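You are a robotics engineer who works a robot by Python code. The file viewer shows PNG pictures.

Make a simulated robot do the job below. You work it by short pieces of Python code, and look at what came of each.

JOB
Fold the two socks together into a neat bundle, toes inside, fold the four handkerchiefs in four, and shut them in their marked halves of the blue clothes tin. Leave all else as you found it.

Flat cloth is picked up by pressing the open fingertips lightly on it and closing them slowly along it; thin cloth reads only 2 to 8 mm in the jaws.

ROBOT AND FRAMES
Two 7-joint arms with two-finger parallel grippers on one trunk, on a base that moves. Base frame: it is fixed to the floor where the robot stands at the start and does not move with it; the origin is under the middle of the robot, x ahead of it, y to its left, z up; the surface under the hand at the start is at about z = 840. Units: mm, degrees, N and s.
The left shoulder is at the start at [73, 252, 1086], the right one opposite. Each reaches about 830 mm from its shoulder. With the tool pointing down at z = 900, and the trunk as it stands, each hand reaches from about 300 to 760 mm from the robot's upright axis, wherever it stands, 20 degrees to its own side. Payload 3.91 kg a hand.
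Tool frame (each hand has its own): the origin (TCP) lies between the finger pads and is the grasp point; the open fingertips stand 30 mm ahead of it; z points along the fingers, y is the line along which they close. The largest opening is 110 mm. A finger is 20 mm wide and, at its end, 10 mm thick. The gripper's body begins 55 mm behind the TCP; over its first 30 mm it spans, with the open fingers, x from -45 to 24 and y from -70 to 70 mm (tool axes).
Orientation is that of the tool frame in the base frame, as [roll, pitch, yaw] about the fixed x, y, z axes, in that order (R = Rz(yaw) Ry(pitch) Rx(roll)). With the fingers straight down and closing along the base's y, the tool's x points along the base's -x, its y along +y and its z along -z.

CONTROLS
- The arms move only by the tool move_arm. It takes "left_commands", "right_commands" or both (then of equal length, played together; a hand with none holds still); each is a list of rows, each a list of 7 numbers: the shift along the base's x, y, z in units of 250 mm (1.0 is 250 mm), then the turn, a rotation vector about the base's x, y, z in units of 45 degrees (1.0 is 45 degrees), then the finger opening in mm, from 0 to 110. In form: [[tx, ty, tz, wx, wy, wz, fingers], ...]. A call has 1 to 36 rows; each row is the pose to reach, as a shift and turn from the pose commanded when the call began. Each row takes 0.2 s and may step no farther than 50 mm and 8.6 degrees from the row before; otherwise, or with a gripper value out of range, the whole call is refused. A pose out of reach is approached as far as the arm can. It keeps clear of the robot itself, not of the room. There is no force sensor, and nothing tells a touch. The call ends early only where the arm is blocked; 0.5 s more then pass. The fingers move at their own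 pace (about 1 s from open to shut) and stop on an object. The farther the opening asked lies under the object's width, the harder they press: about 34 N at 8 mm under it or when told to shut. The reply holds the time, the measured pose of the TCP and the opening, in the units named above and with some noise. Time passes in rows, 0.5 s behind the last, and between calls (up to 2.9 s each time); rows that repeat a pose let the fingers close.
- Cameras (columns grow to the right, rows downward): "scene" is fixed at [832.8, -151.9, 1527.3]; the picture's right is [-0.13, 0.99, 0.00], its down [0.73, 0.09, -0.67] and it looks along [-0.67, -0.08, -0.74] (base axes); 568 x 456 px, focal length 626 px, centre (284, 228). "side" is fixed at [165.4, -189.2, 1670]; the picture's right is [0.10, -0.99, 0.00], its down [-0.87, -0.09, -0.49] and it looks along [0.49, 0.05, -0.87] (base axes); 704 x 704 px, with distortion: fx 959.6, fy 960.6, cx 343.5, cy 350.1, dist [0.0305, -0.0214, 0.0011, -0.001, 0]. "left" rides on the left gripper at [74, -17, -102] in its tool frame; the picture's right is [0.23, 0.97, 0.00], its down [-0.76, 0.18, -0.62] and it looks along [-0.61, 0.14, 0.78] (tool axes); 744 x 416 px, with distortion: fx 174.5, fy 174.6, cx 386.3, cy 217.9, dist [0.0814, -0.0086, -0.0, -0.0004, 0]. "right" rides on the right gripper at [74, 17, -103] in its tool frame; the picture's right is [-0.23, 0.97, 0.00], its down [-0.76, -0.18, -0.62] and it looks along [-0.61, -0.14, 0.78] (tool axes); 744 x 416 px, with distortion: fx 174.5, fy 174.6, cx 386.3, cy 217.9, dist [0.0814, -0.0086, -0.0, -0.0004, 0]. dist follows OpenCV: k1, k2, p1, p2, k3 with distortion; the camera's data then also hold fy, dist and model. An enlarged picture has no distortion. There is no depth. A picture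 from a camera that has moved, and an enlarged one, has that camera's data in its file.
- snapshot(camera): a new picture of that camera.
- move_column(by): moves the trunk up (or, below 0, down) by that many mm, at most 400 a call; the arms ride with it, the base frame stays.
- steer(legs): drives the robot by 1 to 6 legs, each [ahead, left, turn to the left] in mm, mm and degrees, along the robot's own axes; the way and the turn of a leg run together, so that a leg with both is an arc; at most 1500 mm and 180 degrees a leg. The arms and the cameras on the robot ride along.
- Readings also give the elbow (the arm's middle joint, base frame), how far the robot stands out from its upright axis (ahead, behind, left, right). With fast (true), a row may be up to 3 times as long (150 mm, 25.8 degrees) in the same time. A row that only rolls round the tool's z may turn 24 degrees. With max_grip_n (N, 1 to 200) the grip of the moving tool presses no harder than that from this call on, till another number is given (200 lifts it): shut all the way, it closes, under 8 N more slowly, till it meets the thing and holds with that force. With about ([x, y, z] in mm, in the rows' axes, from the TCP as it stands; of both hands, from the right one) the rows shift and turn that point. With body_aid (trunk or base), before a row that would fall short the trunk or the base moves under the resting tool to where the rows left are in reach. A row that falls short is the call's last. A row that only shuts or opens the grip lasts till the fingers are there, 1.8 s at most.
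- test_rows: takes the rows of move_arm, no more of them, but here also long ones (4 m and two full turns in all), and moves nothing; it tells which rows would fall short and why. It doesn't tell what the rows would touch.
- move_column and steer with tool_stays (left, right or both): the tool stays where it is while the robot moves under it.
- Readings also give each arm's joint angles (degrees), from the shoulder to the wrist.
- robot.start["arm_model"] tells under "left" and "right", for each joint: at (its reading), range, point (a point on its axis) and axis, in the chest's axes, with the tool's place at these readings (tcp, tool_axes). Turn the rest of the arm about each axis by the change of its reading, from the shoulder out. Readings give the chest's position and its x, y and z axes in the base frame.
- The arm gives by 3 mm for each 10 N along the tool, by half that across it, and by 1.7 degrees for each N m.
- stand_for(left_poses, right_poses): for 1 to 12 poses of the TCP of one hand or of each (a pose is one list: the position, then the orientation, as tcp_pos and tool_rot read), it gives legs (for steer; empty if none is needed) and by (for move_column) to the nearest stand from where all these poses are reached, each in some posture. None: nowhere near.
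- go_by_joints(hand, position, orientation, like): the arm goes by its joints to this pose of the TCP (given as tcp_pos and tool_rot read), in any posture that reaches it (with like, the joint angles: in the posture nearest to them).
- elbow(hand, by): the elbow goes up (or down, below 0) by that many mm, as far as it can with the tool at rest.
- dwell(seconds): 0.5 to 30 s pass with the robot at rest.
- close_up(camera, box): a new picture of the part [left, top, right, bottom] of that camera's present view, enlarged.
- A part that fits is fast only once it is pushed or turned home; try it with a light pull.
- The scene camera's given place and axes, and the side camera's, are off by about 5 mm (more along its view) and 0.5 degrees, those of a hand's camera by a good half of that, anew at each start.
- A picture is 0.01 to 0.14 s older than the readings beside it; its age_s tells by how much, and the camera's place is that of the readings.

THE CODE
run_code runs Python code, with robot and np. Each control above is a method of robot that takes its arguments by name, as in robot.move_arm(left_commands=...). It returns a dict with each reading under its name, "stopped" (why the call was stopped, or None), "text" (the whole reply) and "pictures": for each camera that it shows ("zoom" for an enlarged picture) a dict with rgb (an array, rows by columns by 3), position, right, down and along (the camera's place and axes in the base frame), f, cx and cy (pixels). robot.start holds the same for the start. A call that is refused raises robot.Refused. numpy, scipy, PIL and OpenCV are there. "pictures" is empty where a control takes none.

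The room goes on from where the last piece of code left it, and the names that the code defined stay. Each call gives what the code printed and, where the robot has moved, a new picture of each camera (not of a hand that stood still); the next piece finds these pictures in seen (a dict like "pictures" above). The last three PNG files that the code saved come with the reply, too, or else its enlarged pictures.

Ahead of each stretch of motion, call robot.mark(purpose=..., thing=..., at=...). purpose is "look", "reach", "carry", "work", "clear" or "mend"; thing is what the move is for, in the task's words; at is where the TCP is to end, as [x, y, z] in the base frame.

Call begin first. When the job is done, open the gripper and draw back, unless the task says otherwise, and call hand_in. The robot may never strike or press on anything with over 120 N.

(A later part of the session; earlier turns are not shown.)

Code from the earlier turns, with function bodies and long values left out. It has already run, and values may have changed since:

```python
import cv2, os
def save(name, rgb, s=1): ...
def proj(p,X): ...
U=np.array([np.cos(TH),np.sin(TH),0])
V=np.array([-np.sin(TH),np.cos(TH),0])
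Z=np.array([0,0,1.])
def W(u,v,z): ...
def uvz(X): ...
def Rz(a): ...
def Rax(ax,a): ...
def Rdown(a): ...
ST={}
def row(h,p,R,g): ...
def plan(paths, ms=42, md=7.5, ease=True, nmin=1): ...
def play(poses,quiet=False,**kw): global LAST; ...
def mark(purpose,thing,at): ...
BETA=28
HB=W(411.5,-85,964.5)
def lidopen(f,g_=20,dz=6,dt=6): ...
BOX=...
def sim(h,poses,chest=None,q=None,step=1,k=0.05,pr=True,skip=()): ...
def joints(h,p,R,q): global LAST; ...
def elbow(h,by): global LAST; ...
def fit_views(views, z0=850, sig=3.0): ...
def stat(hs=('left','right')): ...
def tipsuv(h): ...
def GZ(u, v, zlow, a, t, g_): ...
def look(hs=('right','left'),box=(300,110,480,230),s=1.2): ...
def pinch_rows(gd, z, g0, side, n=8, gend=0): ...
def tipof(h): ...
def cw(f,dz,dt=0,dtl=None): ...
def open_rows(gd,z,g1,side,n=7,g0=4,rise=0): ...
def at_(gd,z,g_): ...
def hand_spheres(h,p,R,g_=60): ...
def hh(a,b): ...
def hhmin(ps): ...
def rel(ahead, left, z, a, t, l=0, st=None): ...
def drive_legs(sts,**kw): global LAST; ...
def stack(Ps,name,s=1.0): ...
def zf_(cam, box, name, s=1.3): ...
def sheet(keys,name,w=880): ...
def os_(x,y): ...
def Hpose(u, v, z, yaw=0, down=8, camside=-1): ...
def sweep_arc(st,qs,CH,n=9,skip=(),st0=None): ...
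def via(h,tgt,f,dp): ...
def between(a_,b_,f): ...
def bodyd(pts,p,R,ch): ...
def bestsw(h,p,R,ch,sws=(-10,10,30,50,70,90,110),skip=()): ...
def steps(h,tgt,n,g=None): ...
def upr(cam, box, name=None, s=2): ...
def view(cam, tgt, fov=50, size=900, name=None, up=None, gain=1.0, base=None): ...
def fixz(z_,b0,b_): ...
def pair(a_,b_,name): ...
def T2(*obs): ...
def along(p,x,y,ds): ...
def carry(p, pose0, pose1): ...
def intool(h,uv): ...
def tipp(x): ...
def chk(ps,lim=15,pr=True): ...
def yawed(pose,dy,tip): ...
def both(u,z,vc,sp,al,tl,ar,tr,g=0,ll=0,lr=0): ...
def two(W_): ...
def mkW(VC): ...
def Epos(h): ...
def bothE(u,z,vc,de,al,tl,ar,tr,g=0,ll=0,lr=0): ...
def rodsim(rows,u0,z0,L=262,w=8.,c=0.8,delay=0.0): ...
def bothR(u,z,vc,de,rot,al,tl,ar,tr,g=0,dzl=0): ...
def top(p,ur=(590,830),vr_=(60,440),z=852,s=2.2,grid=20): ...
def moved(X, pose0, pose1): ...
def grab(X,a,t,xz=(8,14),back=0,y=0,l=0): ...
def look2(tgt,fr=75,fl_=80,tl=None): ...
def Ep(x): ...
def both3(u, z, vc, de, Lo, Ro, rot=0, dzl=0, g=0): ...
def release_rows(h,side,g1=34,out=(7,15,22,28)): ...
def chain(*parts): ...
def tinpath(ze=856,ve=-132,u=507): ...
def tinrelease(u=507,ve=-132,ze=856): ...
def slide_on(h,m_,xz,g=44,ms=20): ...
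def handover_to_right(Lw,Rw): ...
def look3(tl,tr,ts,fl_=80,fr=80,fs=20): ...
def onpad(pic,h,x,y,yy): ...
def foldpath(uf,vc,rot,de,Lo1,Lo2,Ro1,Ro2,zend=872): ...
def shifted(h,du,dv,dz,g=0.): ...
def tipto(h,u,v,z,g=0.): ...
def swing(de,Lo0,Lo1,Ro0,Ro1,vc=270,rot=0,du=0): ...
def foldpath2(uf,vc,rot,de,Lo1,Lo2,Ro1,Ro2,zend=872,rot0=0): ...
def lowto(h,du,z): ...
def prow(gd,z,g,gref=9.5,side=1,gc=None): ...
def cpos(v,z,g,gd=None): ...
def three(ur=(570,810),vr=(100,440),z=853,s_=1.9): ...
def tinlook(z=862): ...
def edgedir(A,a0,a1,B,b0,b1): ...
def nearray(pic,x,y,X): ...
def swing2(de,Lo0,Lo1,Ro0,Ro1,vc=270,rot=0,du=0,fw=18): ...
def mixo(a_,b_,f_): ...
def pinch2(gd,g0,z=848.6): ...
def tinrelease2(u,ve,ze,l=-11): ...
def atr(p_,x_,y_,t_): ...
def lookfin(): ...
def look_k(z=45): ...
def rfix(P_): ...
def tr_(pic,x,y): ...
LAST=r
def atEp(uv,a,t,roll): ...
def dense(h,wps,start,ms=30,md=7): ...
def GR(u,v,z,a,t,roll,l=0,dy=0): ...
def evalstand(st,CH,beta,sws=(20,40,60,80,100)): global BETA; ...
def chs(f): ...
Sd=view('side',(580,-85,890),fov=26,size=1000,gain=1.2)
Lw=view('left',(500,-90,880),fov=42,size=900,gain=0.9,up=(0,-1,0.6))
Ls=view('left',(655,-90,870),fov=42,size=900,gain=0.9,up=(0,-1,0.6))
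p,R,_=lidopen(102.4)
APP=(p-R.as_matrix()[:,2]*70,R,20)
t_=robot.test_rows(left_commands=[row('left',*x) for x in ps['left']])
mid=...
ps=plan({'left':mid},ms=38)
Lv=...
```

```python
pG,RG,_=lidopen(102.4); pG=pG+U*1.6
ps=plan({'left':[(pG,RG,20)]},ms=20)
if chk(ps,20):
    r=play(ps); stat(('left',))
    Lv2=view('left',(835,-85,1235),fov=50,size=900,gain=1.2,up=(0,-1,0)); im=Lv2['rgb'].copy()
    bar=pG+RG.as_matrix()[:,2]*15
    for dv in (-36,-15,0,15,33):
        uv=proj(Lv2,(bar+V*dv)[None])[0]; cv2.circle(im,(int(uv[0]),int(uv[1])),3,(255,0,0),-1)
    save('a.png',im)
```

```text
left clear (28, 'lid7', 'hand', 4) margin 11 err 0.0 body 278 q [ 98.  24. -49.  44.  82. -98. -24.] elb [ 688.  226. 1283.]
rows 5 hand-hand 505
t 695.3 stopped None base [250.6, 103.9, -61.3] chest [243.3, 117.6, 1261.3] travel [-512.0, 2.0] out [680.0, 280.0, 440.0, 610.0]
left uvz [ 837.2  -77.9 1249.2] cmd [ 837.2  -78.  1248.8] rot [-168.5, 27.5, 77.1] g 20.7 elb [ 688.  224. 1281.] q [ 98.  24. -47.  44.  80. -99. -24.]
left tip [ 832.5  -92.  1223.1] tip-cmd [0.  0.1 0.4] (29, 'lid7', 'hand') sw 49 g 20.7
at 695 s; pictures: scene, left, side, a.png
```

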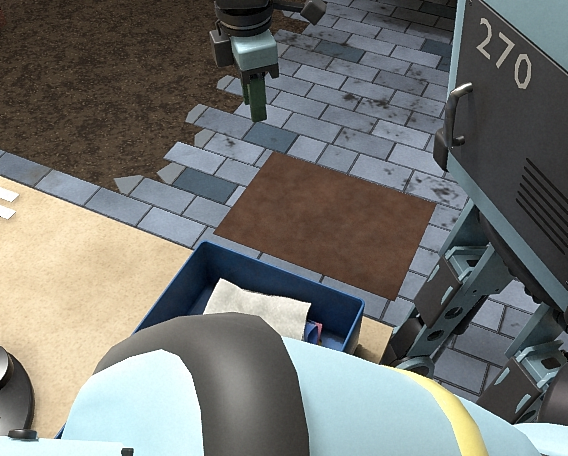

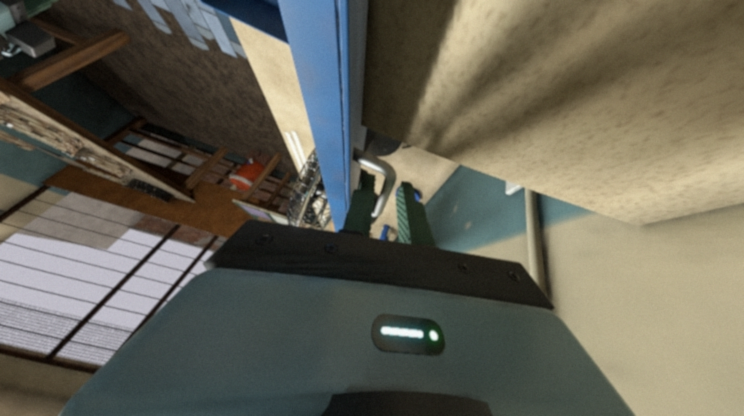

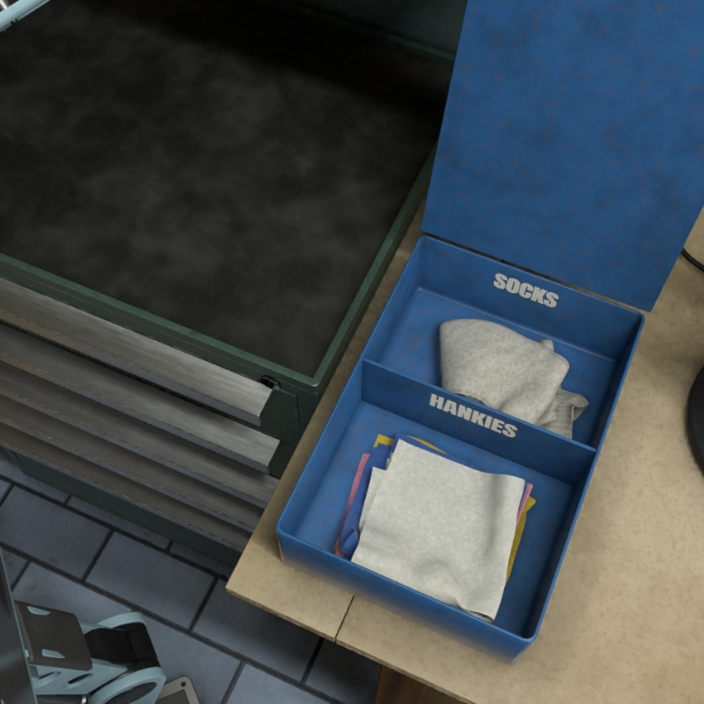

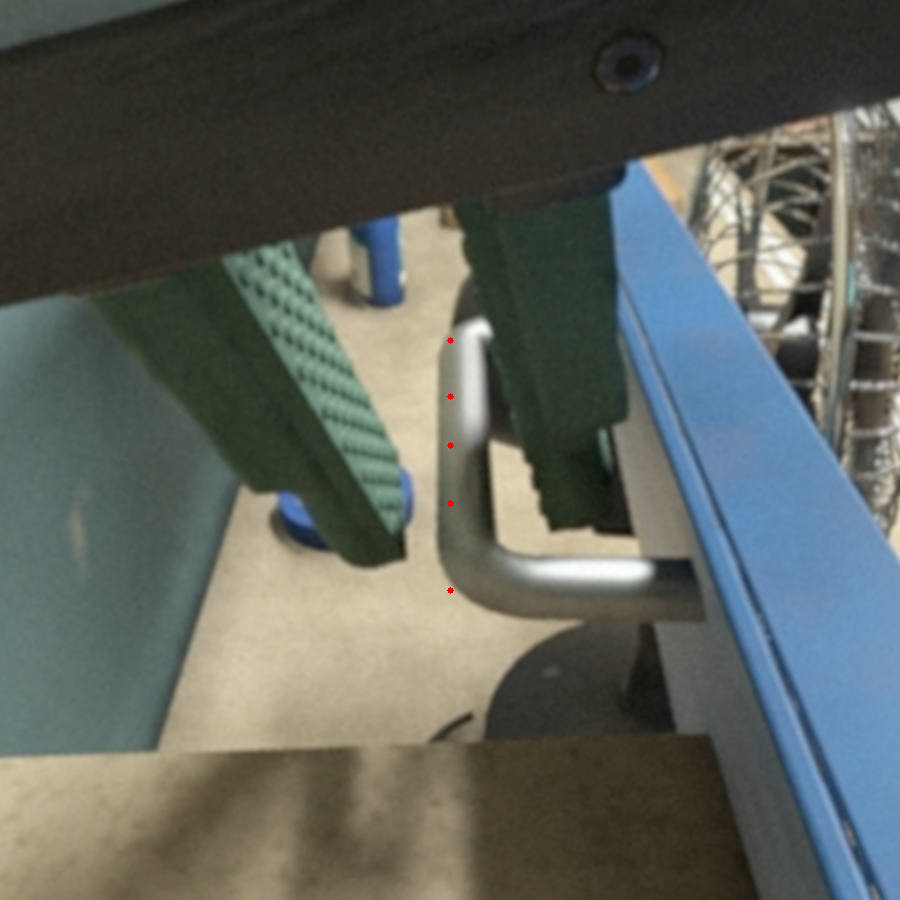

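```python
print('near bend',T2((Lv,450,565),(Lv2,467,588)),'far bend',T2((Lv,450,343),(Lv2,463,333)),'post foot',T2((Lv,592,570),(Lv2,700,590)))
barn=np.array([832.8,-85,1235.8]); hb=uvz(HB); print(hb)
m=(barn+hb)/2; c=barn-hb; Lc_=np.hypot(c[0],c[2]); th=102.3
hinge2=m+np.array([c[2],0,-c[0]])/Lc_*(Lc_/2/np.tan(np.radians(th/2))); print(hinge2,np.linalg.norm(hb-hinge2))
def lidpose2(f):
    d=hb-hinge2; cs,sn=np.cos(np.radians(f)),np.sin(np.radians(f))
    X=W(hinge2[0]+d[0]*cs+d[2]*sn,-85,hinge2[2]-d[0]*sn+d[2]*cs); R=Rax(V,f*.1)*Rax(U,-BETA)*Rdown(-90)
    return X-R.as_matrix()[:,2]*15,R
print(uvz(lidpose2(th)[0]),uvz(ST['left'][0]))
fs=[]; f=th; st_=[1.5,3]+[4.2]*21+[3.2,2.4]
for s in st_: f-=s; fs.append(f)
print(fs[-3:])
LPc=[lidpose2(f)+(0.,) for f in fs]
q=sim('left',LPc,step=3,skip=[f'lid{k}' for k in range(8)]+['tin'])
```

```text
near bend (array([ 833.9,  -53.1, 1234.8]), [1.0, 1.0]) far bend (array([ 833.6, -123.4, 1235.7]), [1.2, 1.2]) post foot (array([ 807.1,  -51.5, 1235. ]), [1.4, 1.4])
[411.5 -85.  964.5]
[731.4 -85.  930.5] 321.7142165247089
[ 835.2  -78.  1248.8] [ 837.2  -78.  1248.8]
[9.599999999999959, 6.399999999999959, 3.9999999999999587]
[ 827.  -78. 1251.] e 0.0 mg 15 body 285 (80, 'wshelf', 'ua') q [  97.   25.  -47.   49.   80. -100.  -21.] elb [ 691.  230. 1275.]
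[ 764.  -78. 1264.] e 0.0 mg 14 body 296 (63, 'wshelf', 'ua') q [  93.   28.  -46.   69.   83. -101.   -7.] elb [ 698.  249. 1256.]
[ 693.  -78. 1263.] e 0.0 mg 15 body 300 (55, 'wshelf', 'ua') q [  90.   30.  -47.   86.   84. -100.    7.] elb [ 700.  256. 1242.]
[ 624.  -78. 1246.] e 0.0 mg 17 body 272 (52, 'wshelf', 'ua') q [ 88.  29. -49.  99.  83. -98.  20.] elb [ 698.  253. 1230.]
[ 561.  -78. 1216.] e 0.0 mg 18 body 240 (53, 'wshelf', 'ua') q [ 86.  27. -53. 110.  80. -97.  31.] elb [ 693.  242. 1214.]
[ 505.  -78. 1171.] e 0.0 mg 20 body 205 (60, 'wshelf', 'ua') q [ 82.  24. -59. 118.  73. -95.  40.] elb [ 683.  227. 1193.]
[ 461.  -78. 1116.] e 0.0 mg 21 body 179 (75, 'wshelf', 'ua') q [ 78.  21. -66. 123.  64. -93.  47.] elb [ 668.  213. 1164.]
[ 429.  -78. 1053.] e 0.0 mg 19 body 164 (94, 'wshelf', 'ua') q [ 72.  18. -74. 125.  52. -90.  50.] elb [ 652.  209. 1129.]
[ 415.  -78. 1000.] e 0.0 mg 21 body 159 (113, 'wshelf', 'ua') q [ 68.  18. -80. 123.  44. -87.  51.] elb [ 639.  214. 1101.]
left worst (52, 'wshelf', 'ua', 8) margin 14 err 0.0 body 159
at 695 s; pictures: none, as the robot has not moved
```

```python
p_,R_g=lidpose2(th); p_=p_+U*0.7
r=play({'left':[(p_,R_g,14.),(p_,R_g,0.)]},max_grip_n=15); print(LAST['left_grip_width'])
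if LAST['left_grip_width']>9.5: LAST=robot.dwell(seconds=0.5); print(LAST['left_grip_width'])
g=LAST['left_grip_width']
if 6.5<g<9.5:
    fs2=fs+[2.2,0.9]
    LPc=[lidpose2(f)+(0.,) for f in fs2]
    mark('work','lid of the clothes tin, swing it shut',LPc[-1][0])
    r=play({'left':LPc}); stat(('left',))
    Lv3=view('left',(420,-85,945),fov=60,size=900,gain=1.2,up=(0,-1,0.3)); Sd=view('side',(500,-85,930),fov=24,size=900,gain=1.2); pair(Lv3,Sd,'a.png')
```

```text
t 696.3 stopped None base [250.6, 103.9, -61.3] chest [243.2, 117.6, 1261.3] travel [-512.0, 2.0] out [680.0, 280.0, 440.0, 610.0]
left uvz [ 835.1  -78.  1249.4] cmd [ 835.9  -78.  1248.8] rot [-168.5, 27.6, 76.9] g 7.7 elb [ 688.  225. 1279.] q [ 97.  24. -47.  45.  80. -99. -24.]
7.7
t 702.3 stopped None base [250.6, 103.9, -61.3] chest [243.1, 117.5, 1261.4] travel [-512.0, 2.0] out [370.0, 280.0, 390.0, 610.0]
left uvz [411.9 -78.1 982.6] cmd [412.1 -78.  982.8] rot [-179.8, 28.4, 72.2] g 7.7 elb [ 629.  220. 1079.] q [ 63.  17. -79. 122.  40. -88.  49.]
left tip [411.9 -92.3 956.2] tip-cmd [-0.2 -0.3 -0.1] (111, 'tin', 'hand') sw 62 g 7.7
at 702 s; pictures: scene, left, side, a.png
```

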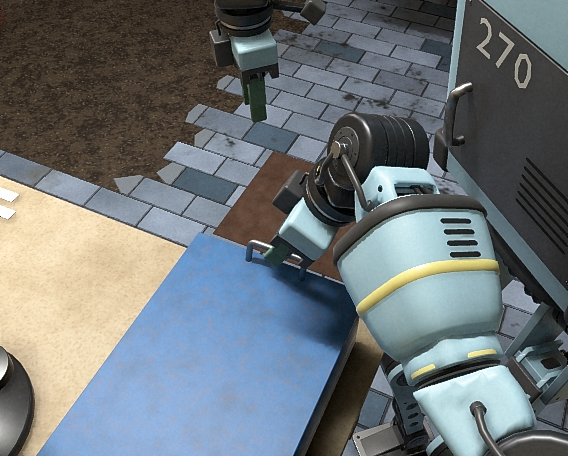

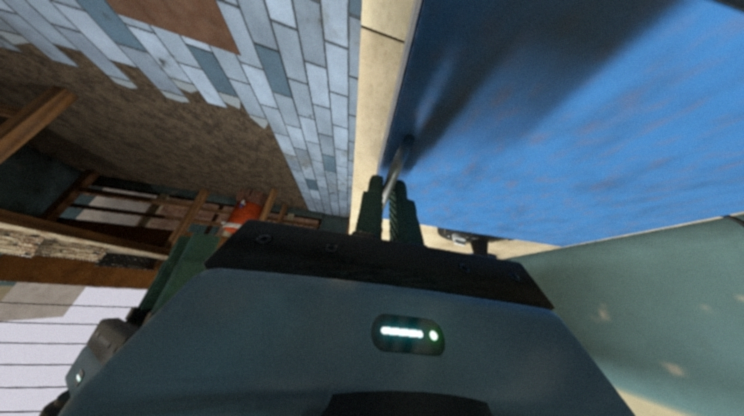

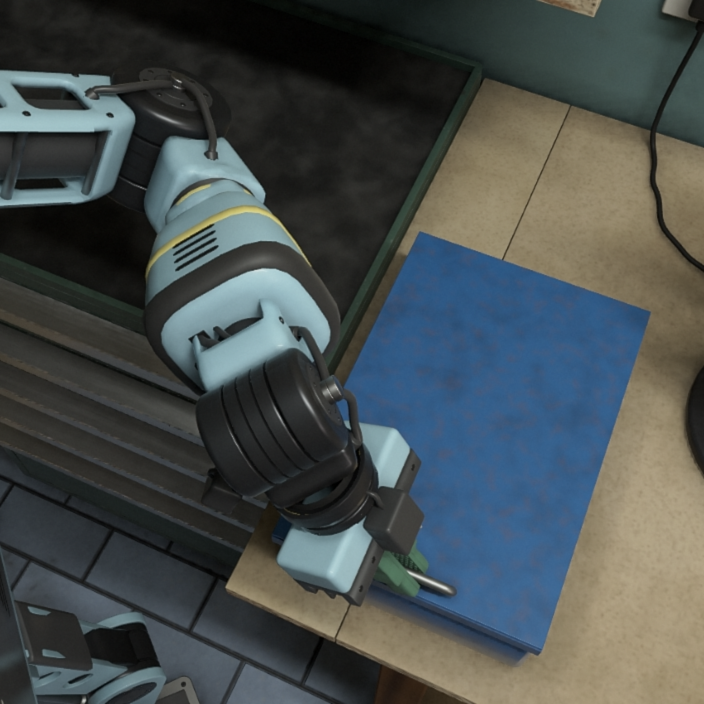

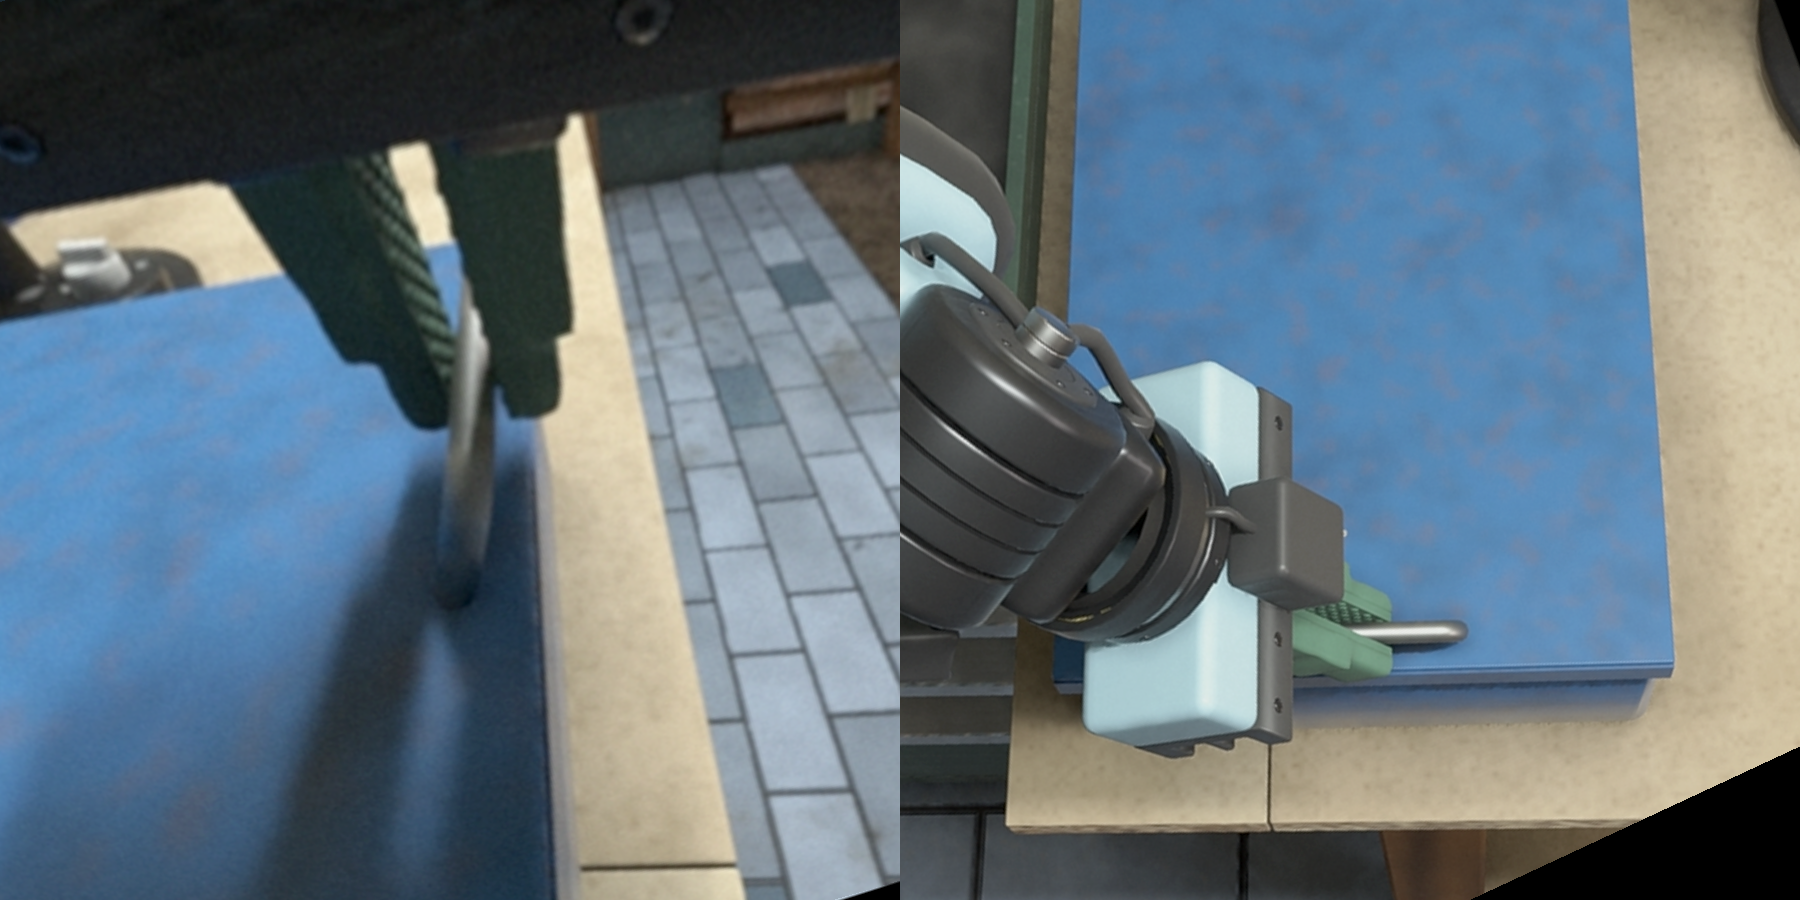

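```python
pc,Rc_=lidpose2(-0.15)
mark('work','lid of the clothes tin, set it down shut',pc)
r=play({'left':[(*lidpose2(0.3),0.),(pc,Rc_,0.)]},quiet=True); stat(('left',))
zt=Rc_.as_matrix()[:,2]
ps=chain(lambda:{'left':[(pc,Rc_,26.)]},lambda:plan({'left':[(pc-zt*60,Rc_,34.),(W(470,20,1130),Rax(U,-8)*Rc_,50.)]},ms=34))
BOXo=dict(BOX)
for k in range(8): BOX.pop(f'lid{k}',None)
if chk(ps,15):
    mark('clear','lid of the clothes tin, let go',ps['left'][-1][0])
    r=play(ps,max_grip_n=200); stat()
Sd=view('side',(560,-85,920),fov=27,size=900,gain=1.2); Rv=view('right',(450,-150,910),fov=45,size=900,gain=1.2); pair(Sd,Rv,'a.png')
Sx=robot.snapshot(camera='side')['pictures']['side']; im=Sx['rgb'].copy()
for c in [(421,232),(652,314),(537,653),(273,535)]: cv2.circle(im,c,2,(255,0,0),-1)
save('b.png',cv2.resize(im[200:704,230:704],None,fx=2,fy=2,interpolation=cv2.INTER_CUBIC))
```

```text
left tip [411.6 -92.5 952.6] tip-cmd [ 0.2 -0.4  2.2] (109, 'tin', 'hand') sw 62 g 7.7
left clear (51, 'wshelf', 'ua', 7) margin 0 err 20.5 body 114 q [ 72.  35. -59. 144.  61. -95.  51.] elb [ 692.  299. 1150.]
rows 8 hand-hand 132
at 703 s; pictures: scene, left, side, a.png, b.png
```

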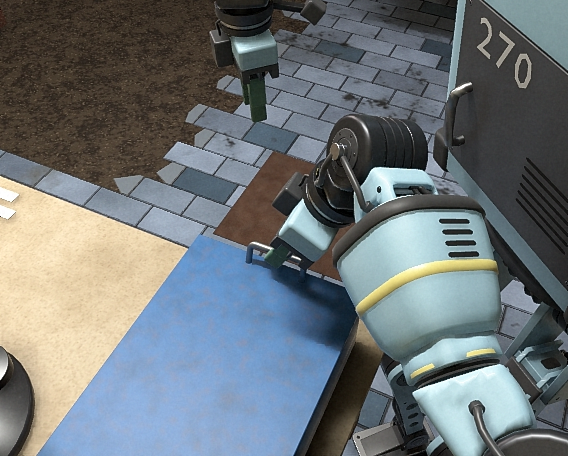

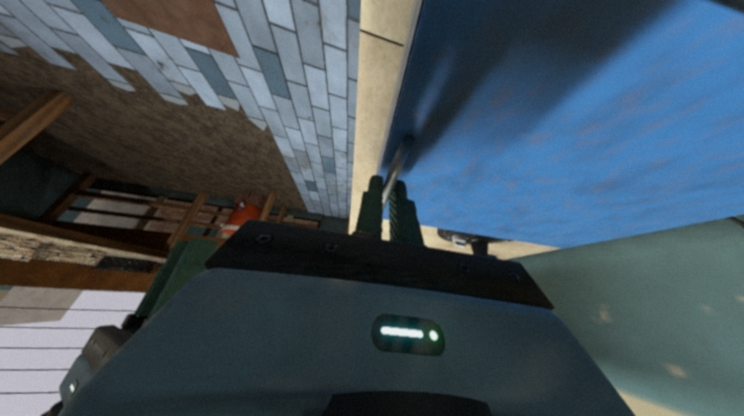

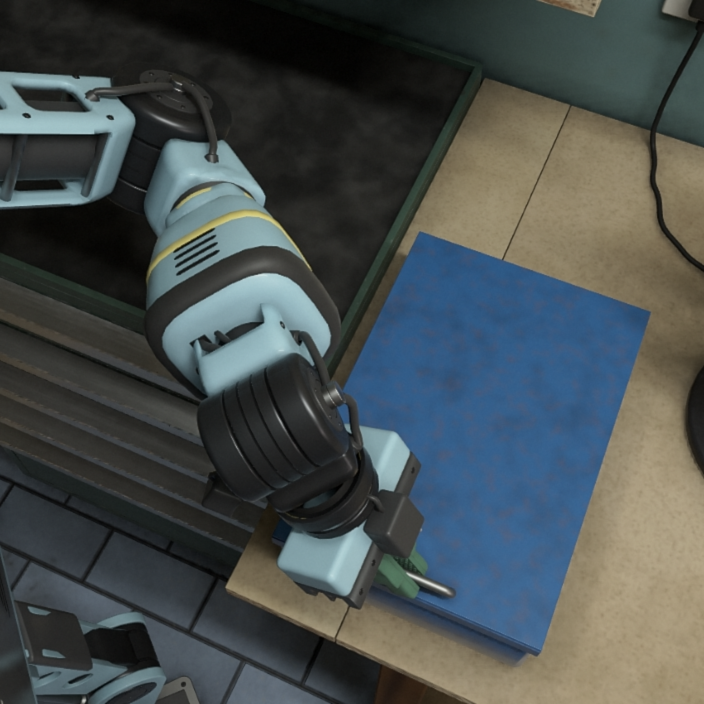

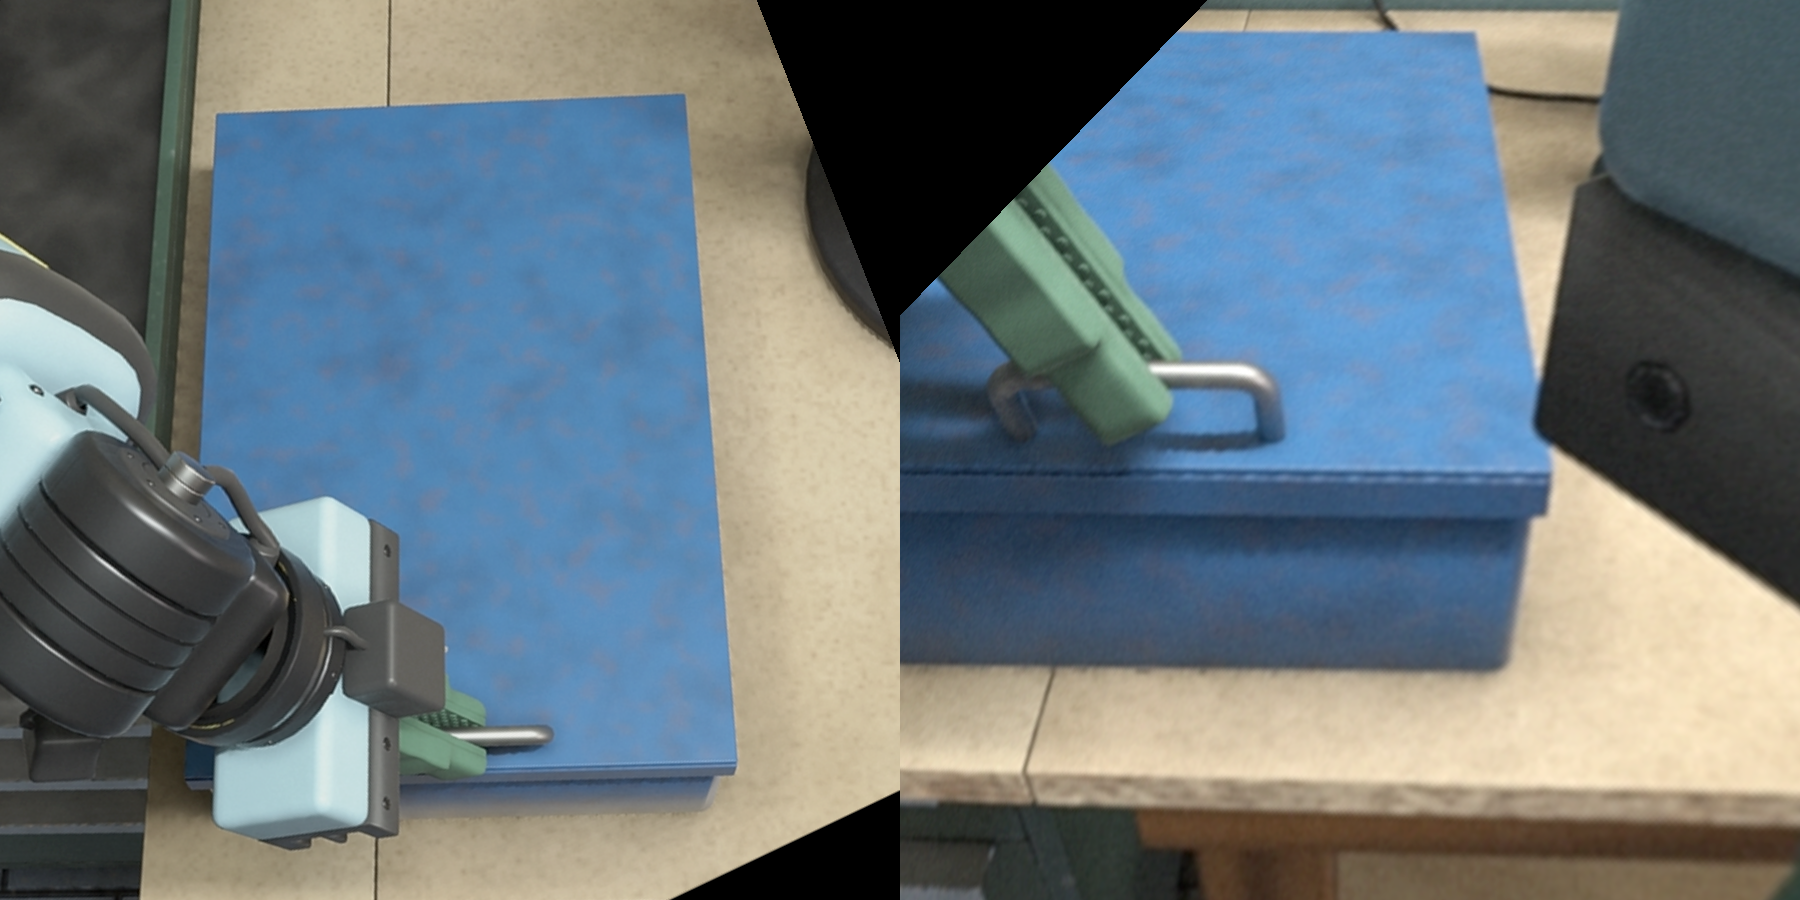

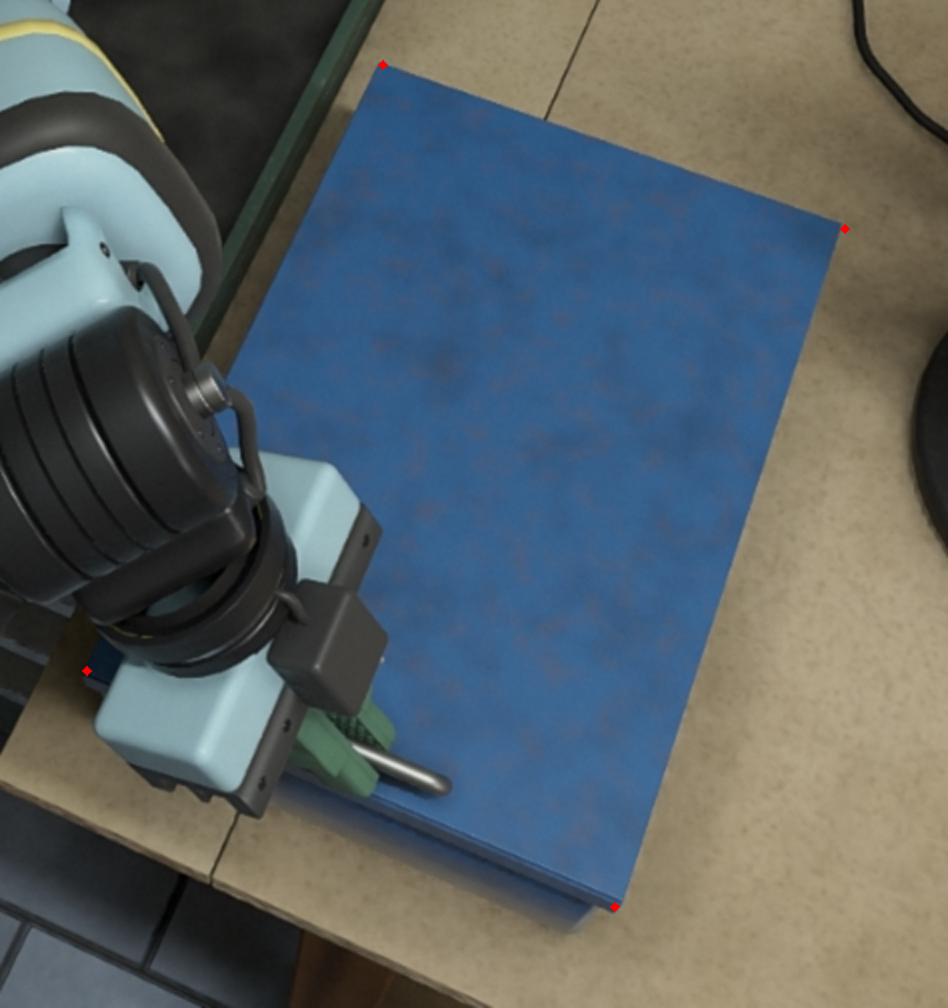

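```python
best=None
for end in (W(430,-70,1140),W(420,-90,1140),W(450,-60,1140)):
    ps=chain(lambda:{'left':[(pc+Z*1.5,Rc_,26.)]},lambda:plan({'left':[(pc-zt*45+Z*8,Rc_,32.),(end,Rax(U,-4)*Rc_,50.)]},ms=34))
    if chk(ps,30): best=ps; break
if best:
    mark('clear','lid of the clothes tin, let go',best['left'][-1][0])
    r=play(best); stat()
Sd=view('side',(560,-85,920),fov=27,size=900,gain=1.2); Rv=view('right',(450,-110,910),fov=50,size=900,gain=1.2); pair(Sd,Rv,'a.png')
Lv4=view('left',(560,-85,930),fov=90,size=900,gain=1.2,up=(0,-1,0.3)); Sc=view('scene',(520,-85,920),fov=30,size=900,gain=1.2); pair(Lv4,Sc,'b.png')
```

```text
left clear (90, 'wshelf', 'ua', 6) margin 15 err 0.0 body 139 q [  77.   16.  -64.  129.   59. -100.   52.] elb [ 653.  190. 1160.]
rows 7 hand-hand 127
t 705.2 stopped None base [250.6, 103.9, -61.3] chest [243.2, 117.7, 1261.3] travel [-512.0, 2.0] out [380.0, 280.0, 390.0, 610.0]
left uvz [ 429.1  -70.  1139.9] cmd [ 430.  -70. 1140.] rot [179.9, 31.8, 71.7] g 49.8 elb [ 656.  189. 1166.] q [ 79.  16. -65. 129.  60. -99.  52.]
left tip [ 429.1  -85.8 1114.4] tip-cmd [-0.9  0.1 -0.2] (87, 'wshelf', 'ua') sw 64 g 49.8
right tip [ 229.9 -220.9  991.5] tip-cmd [-0.1  0.3  0.1] (227, 'tin', 'hand') sw 101 g 30.4
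at 705 s; pictures: scene, left, side, a.png, b.png
```

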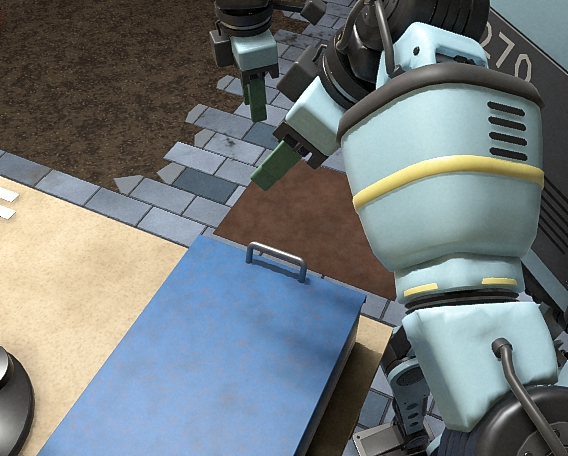

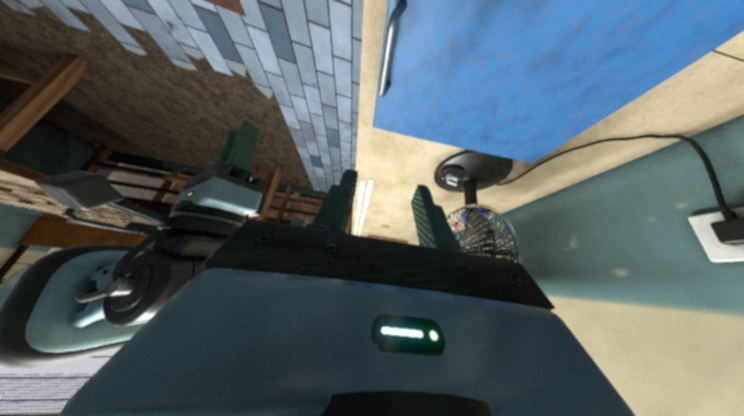

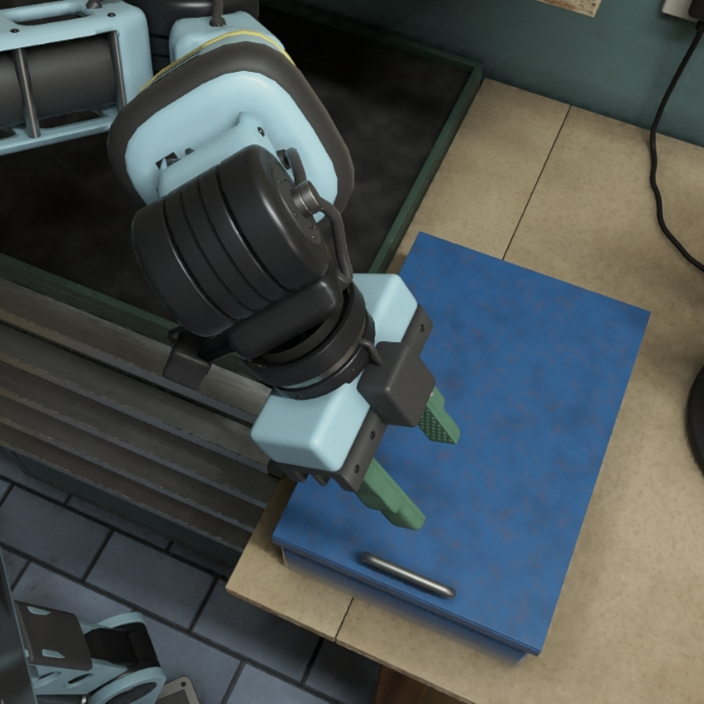

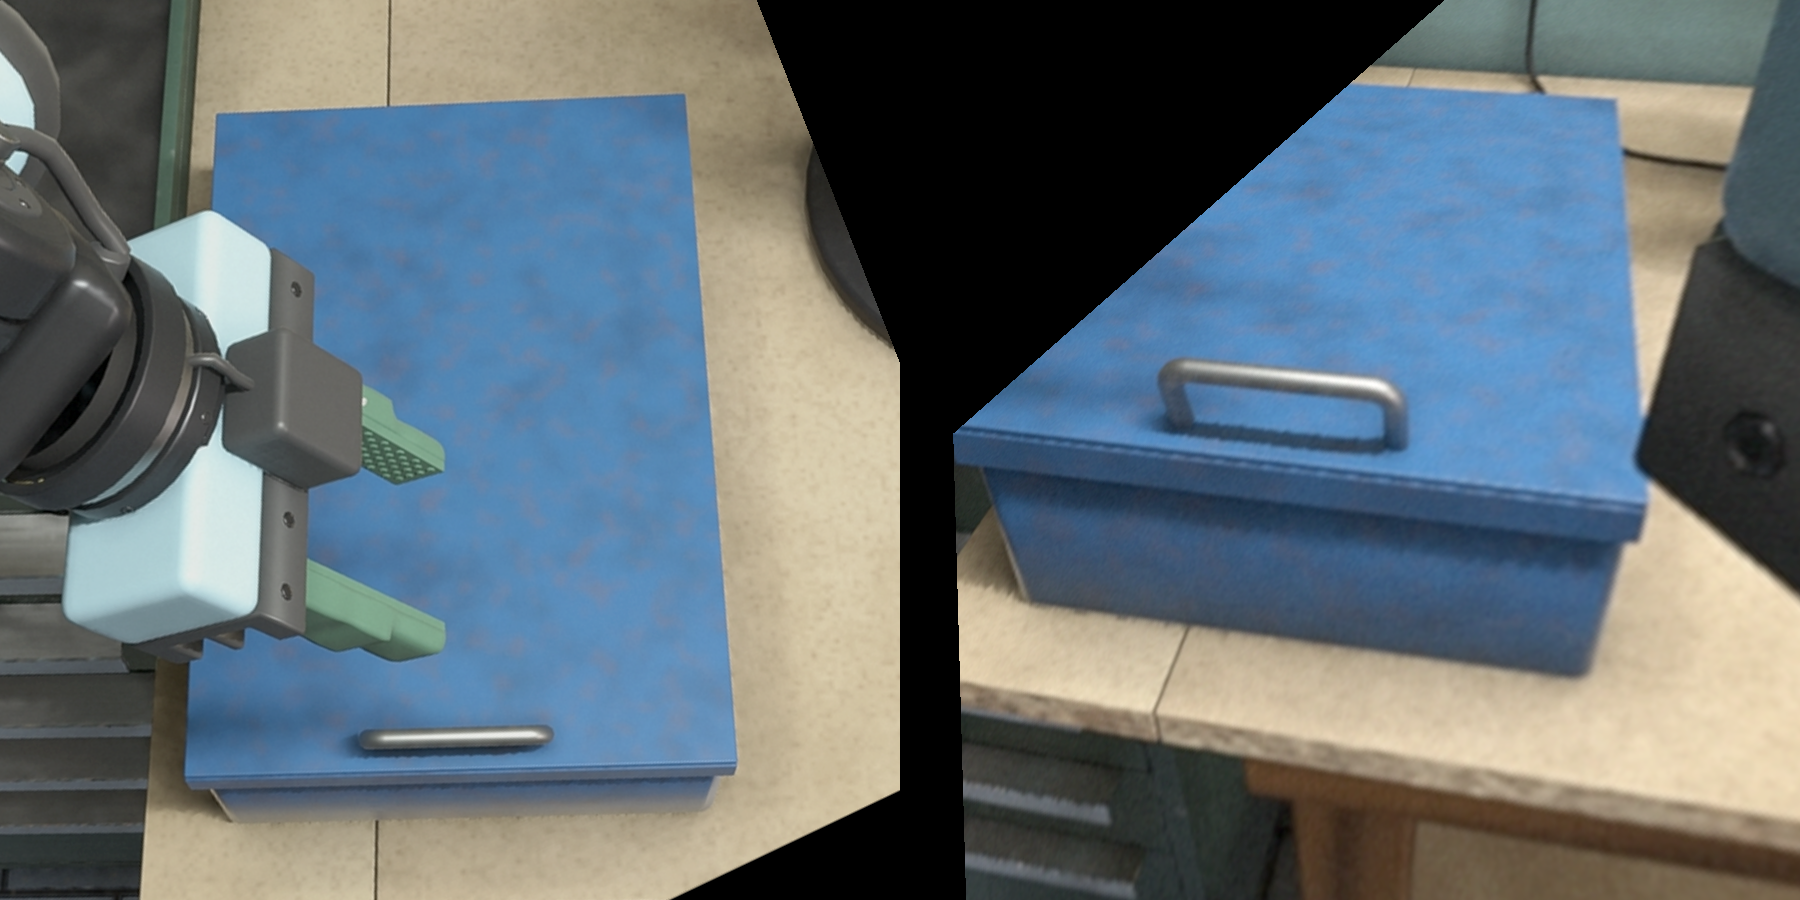

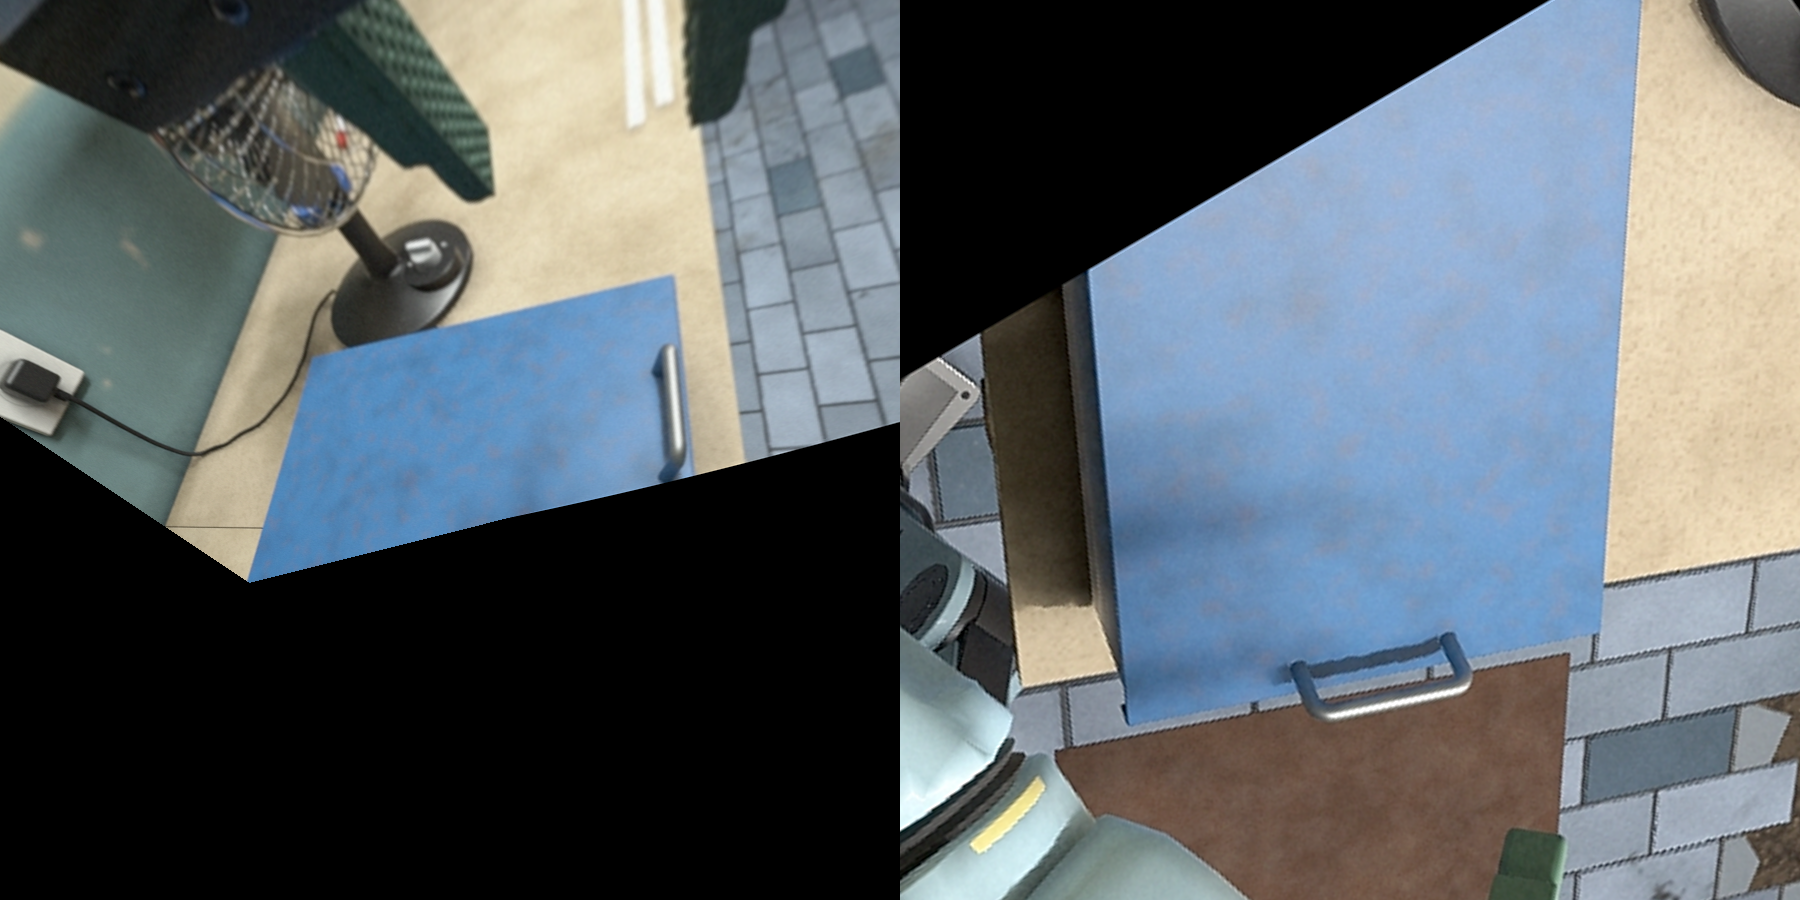

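```python
s0=robot.start['pictures']; n_={c:robot.snapshot(camera=c)['pictures'][c]['rgb'] for c in ('side','scene')}
a0=s0['side']['rgb']; a1=n_['side']
save('a.png',np.hstack([a0,a1,(a0.astype(float)*.5+a1*.5).astype(np.uint8)]))
b0_=s0['scene']['rgb']; b1=n_['scene']
save('b.png',np.hstack([b0_,b1,(b0_.astype(float)*.5+b1*.5).astype(np.uint8)]))
```

```text
at 705 s; pictures: b.png
```

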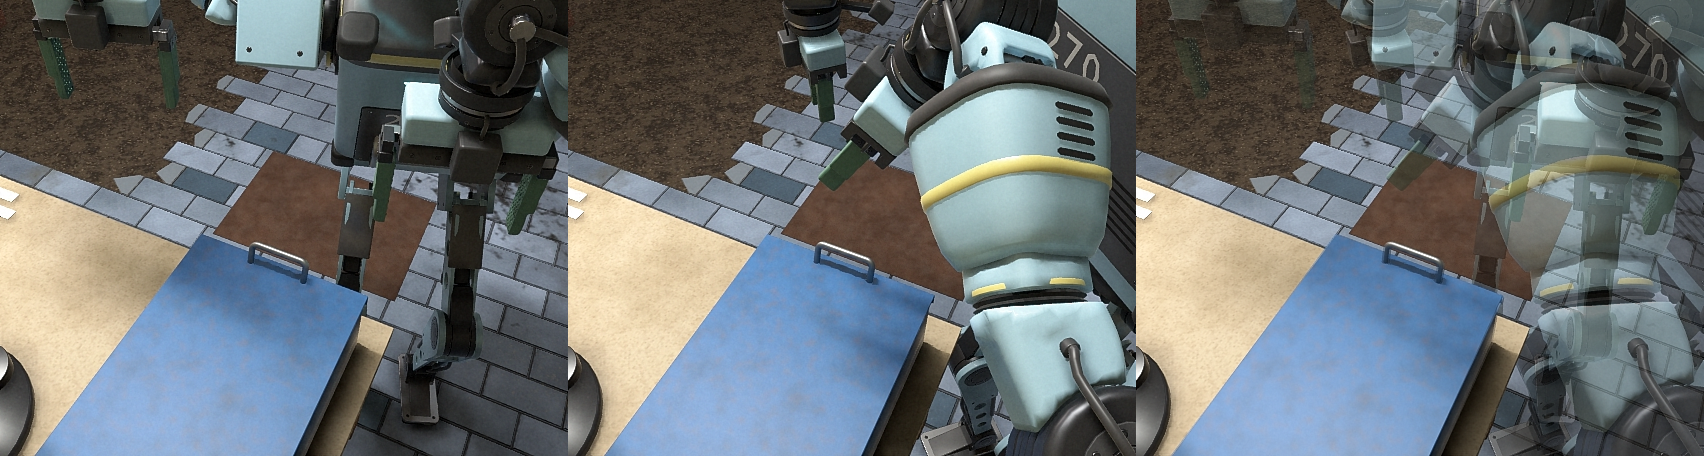

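```python
save('c.png',np.hstack([a0,a1]))
```

```text
at 705 s; pictures: c.png
```

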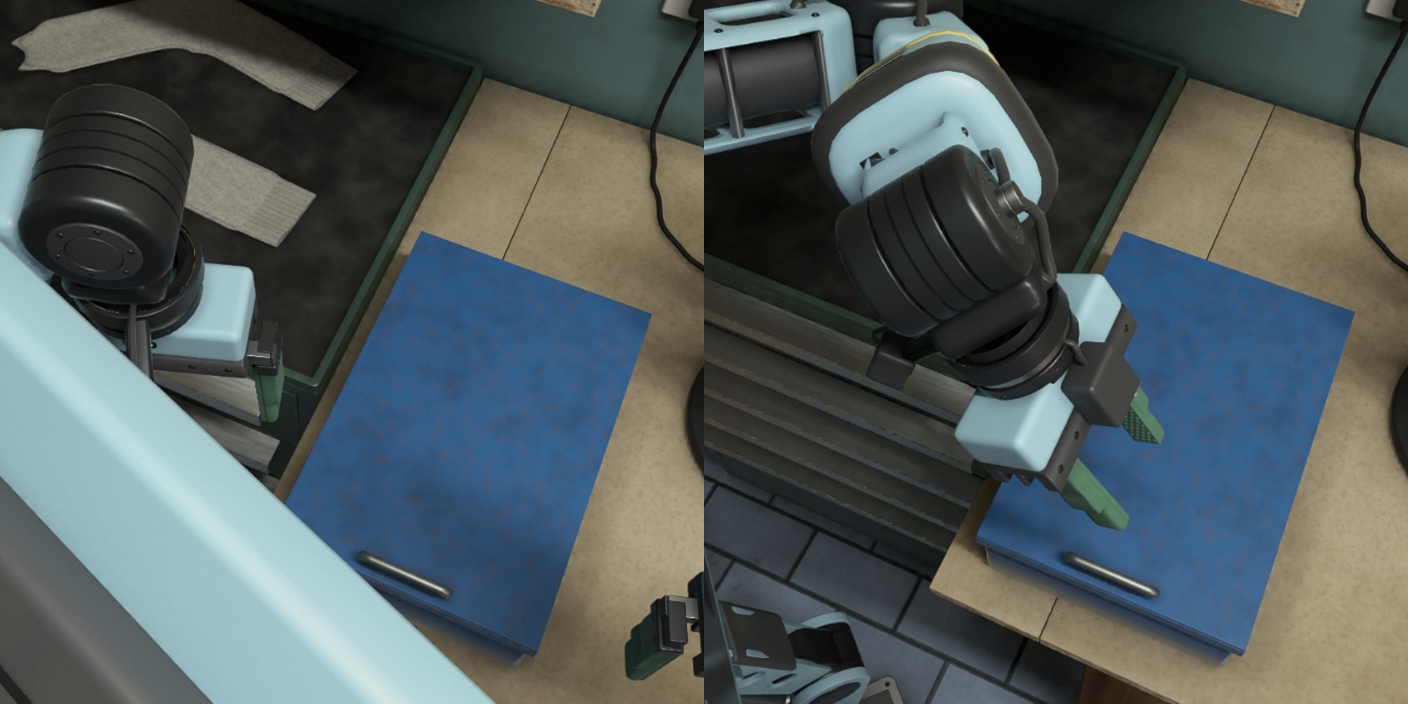

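Request:
hand_in()

```text
Handed in.
```

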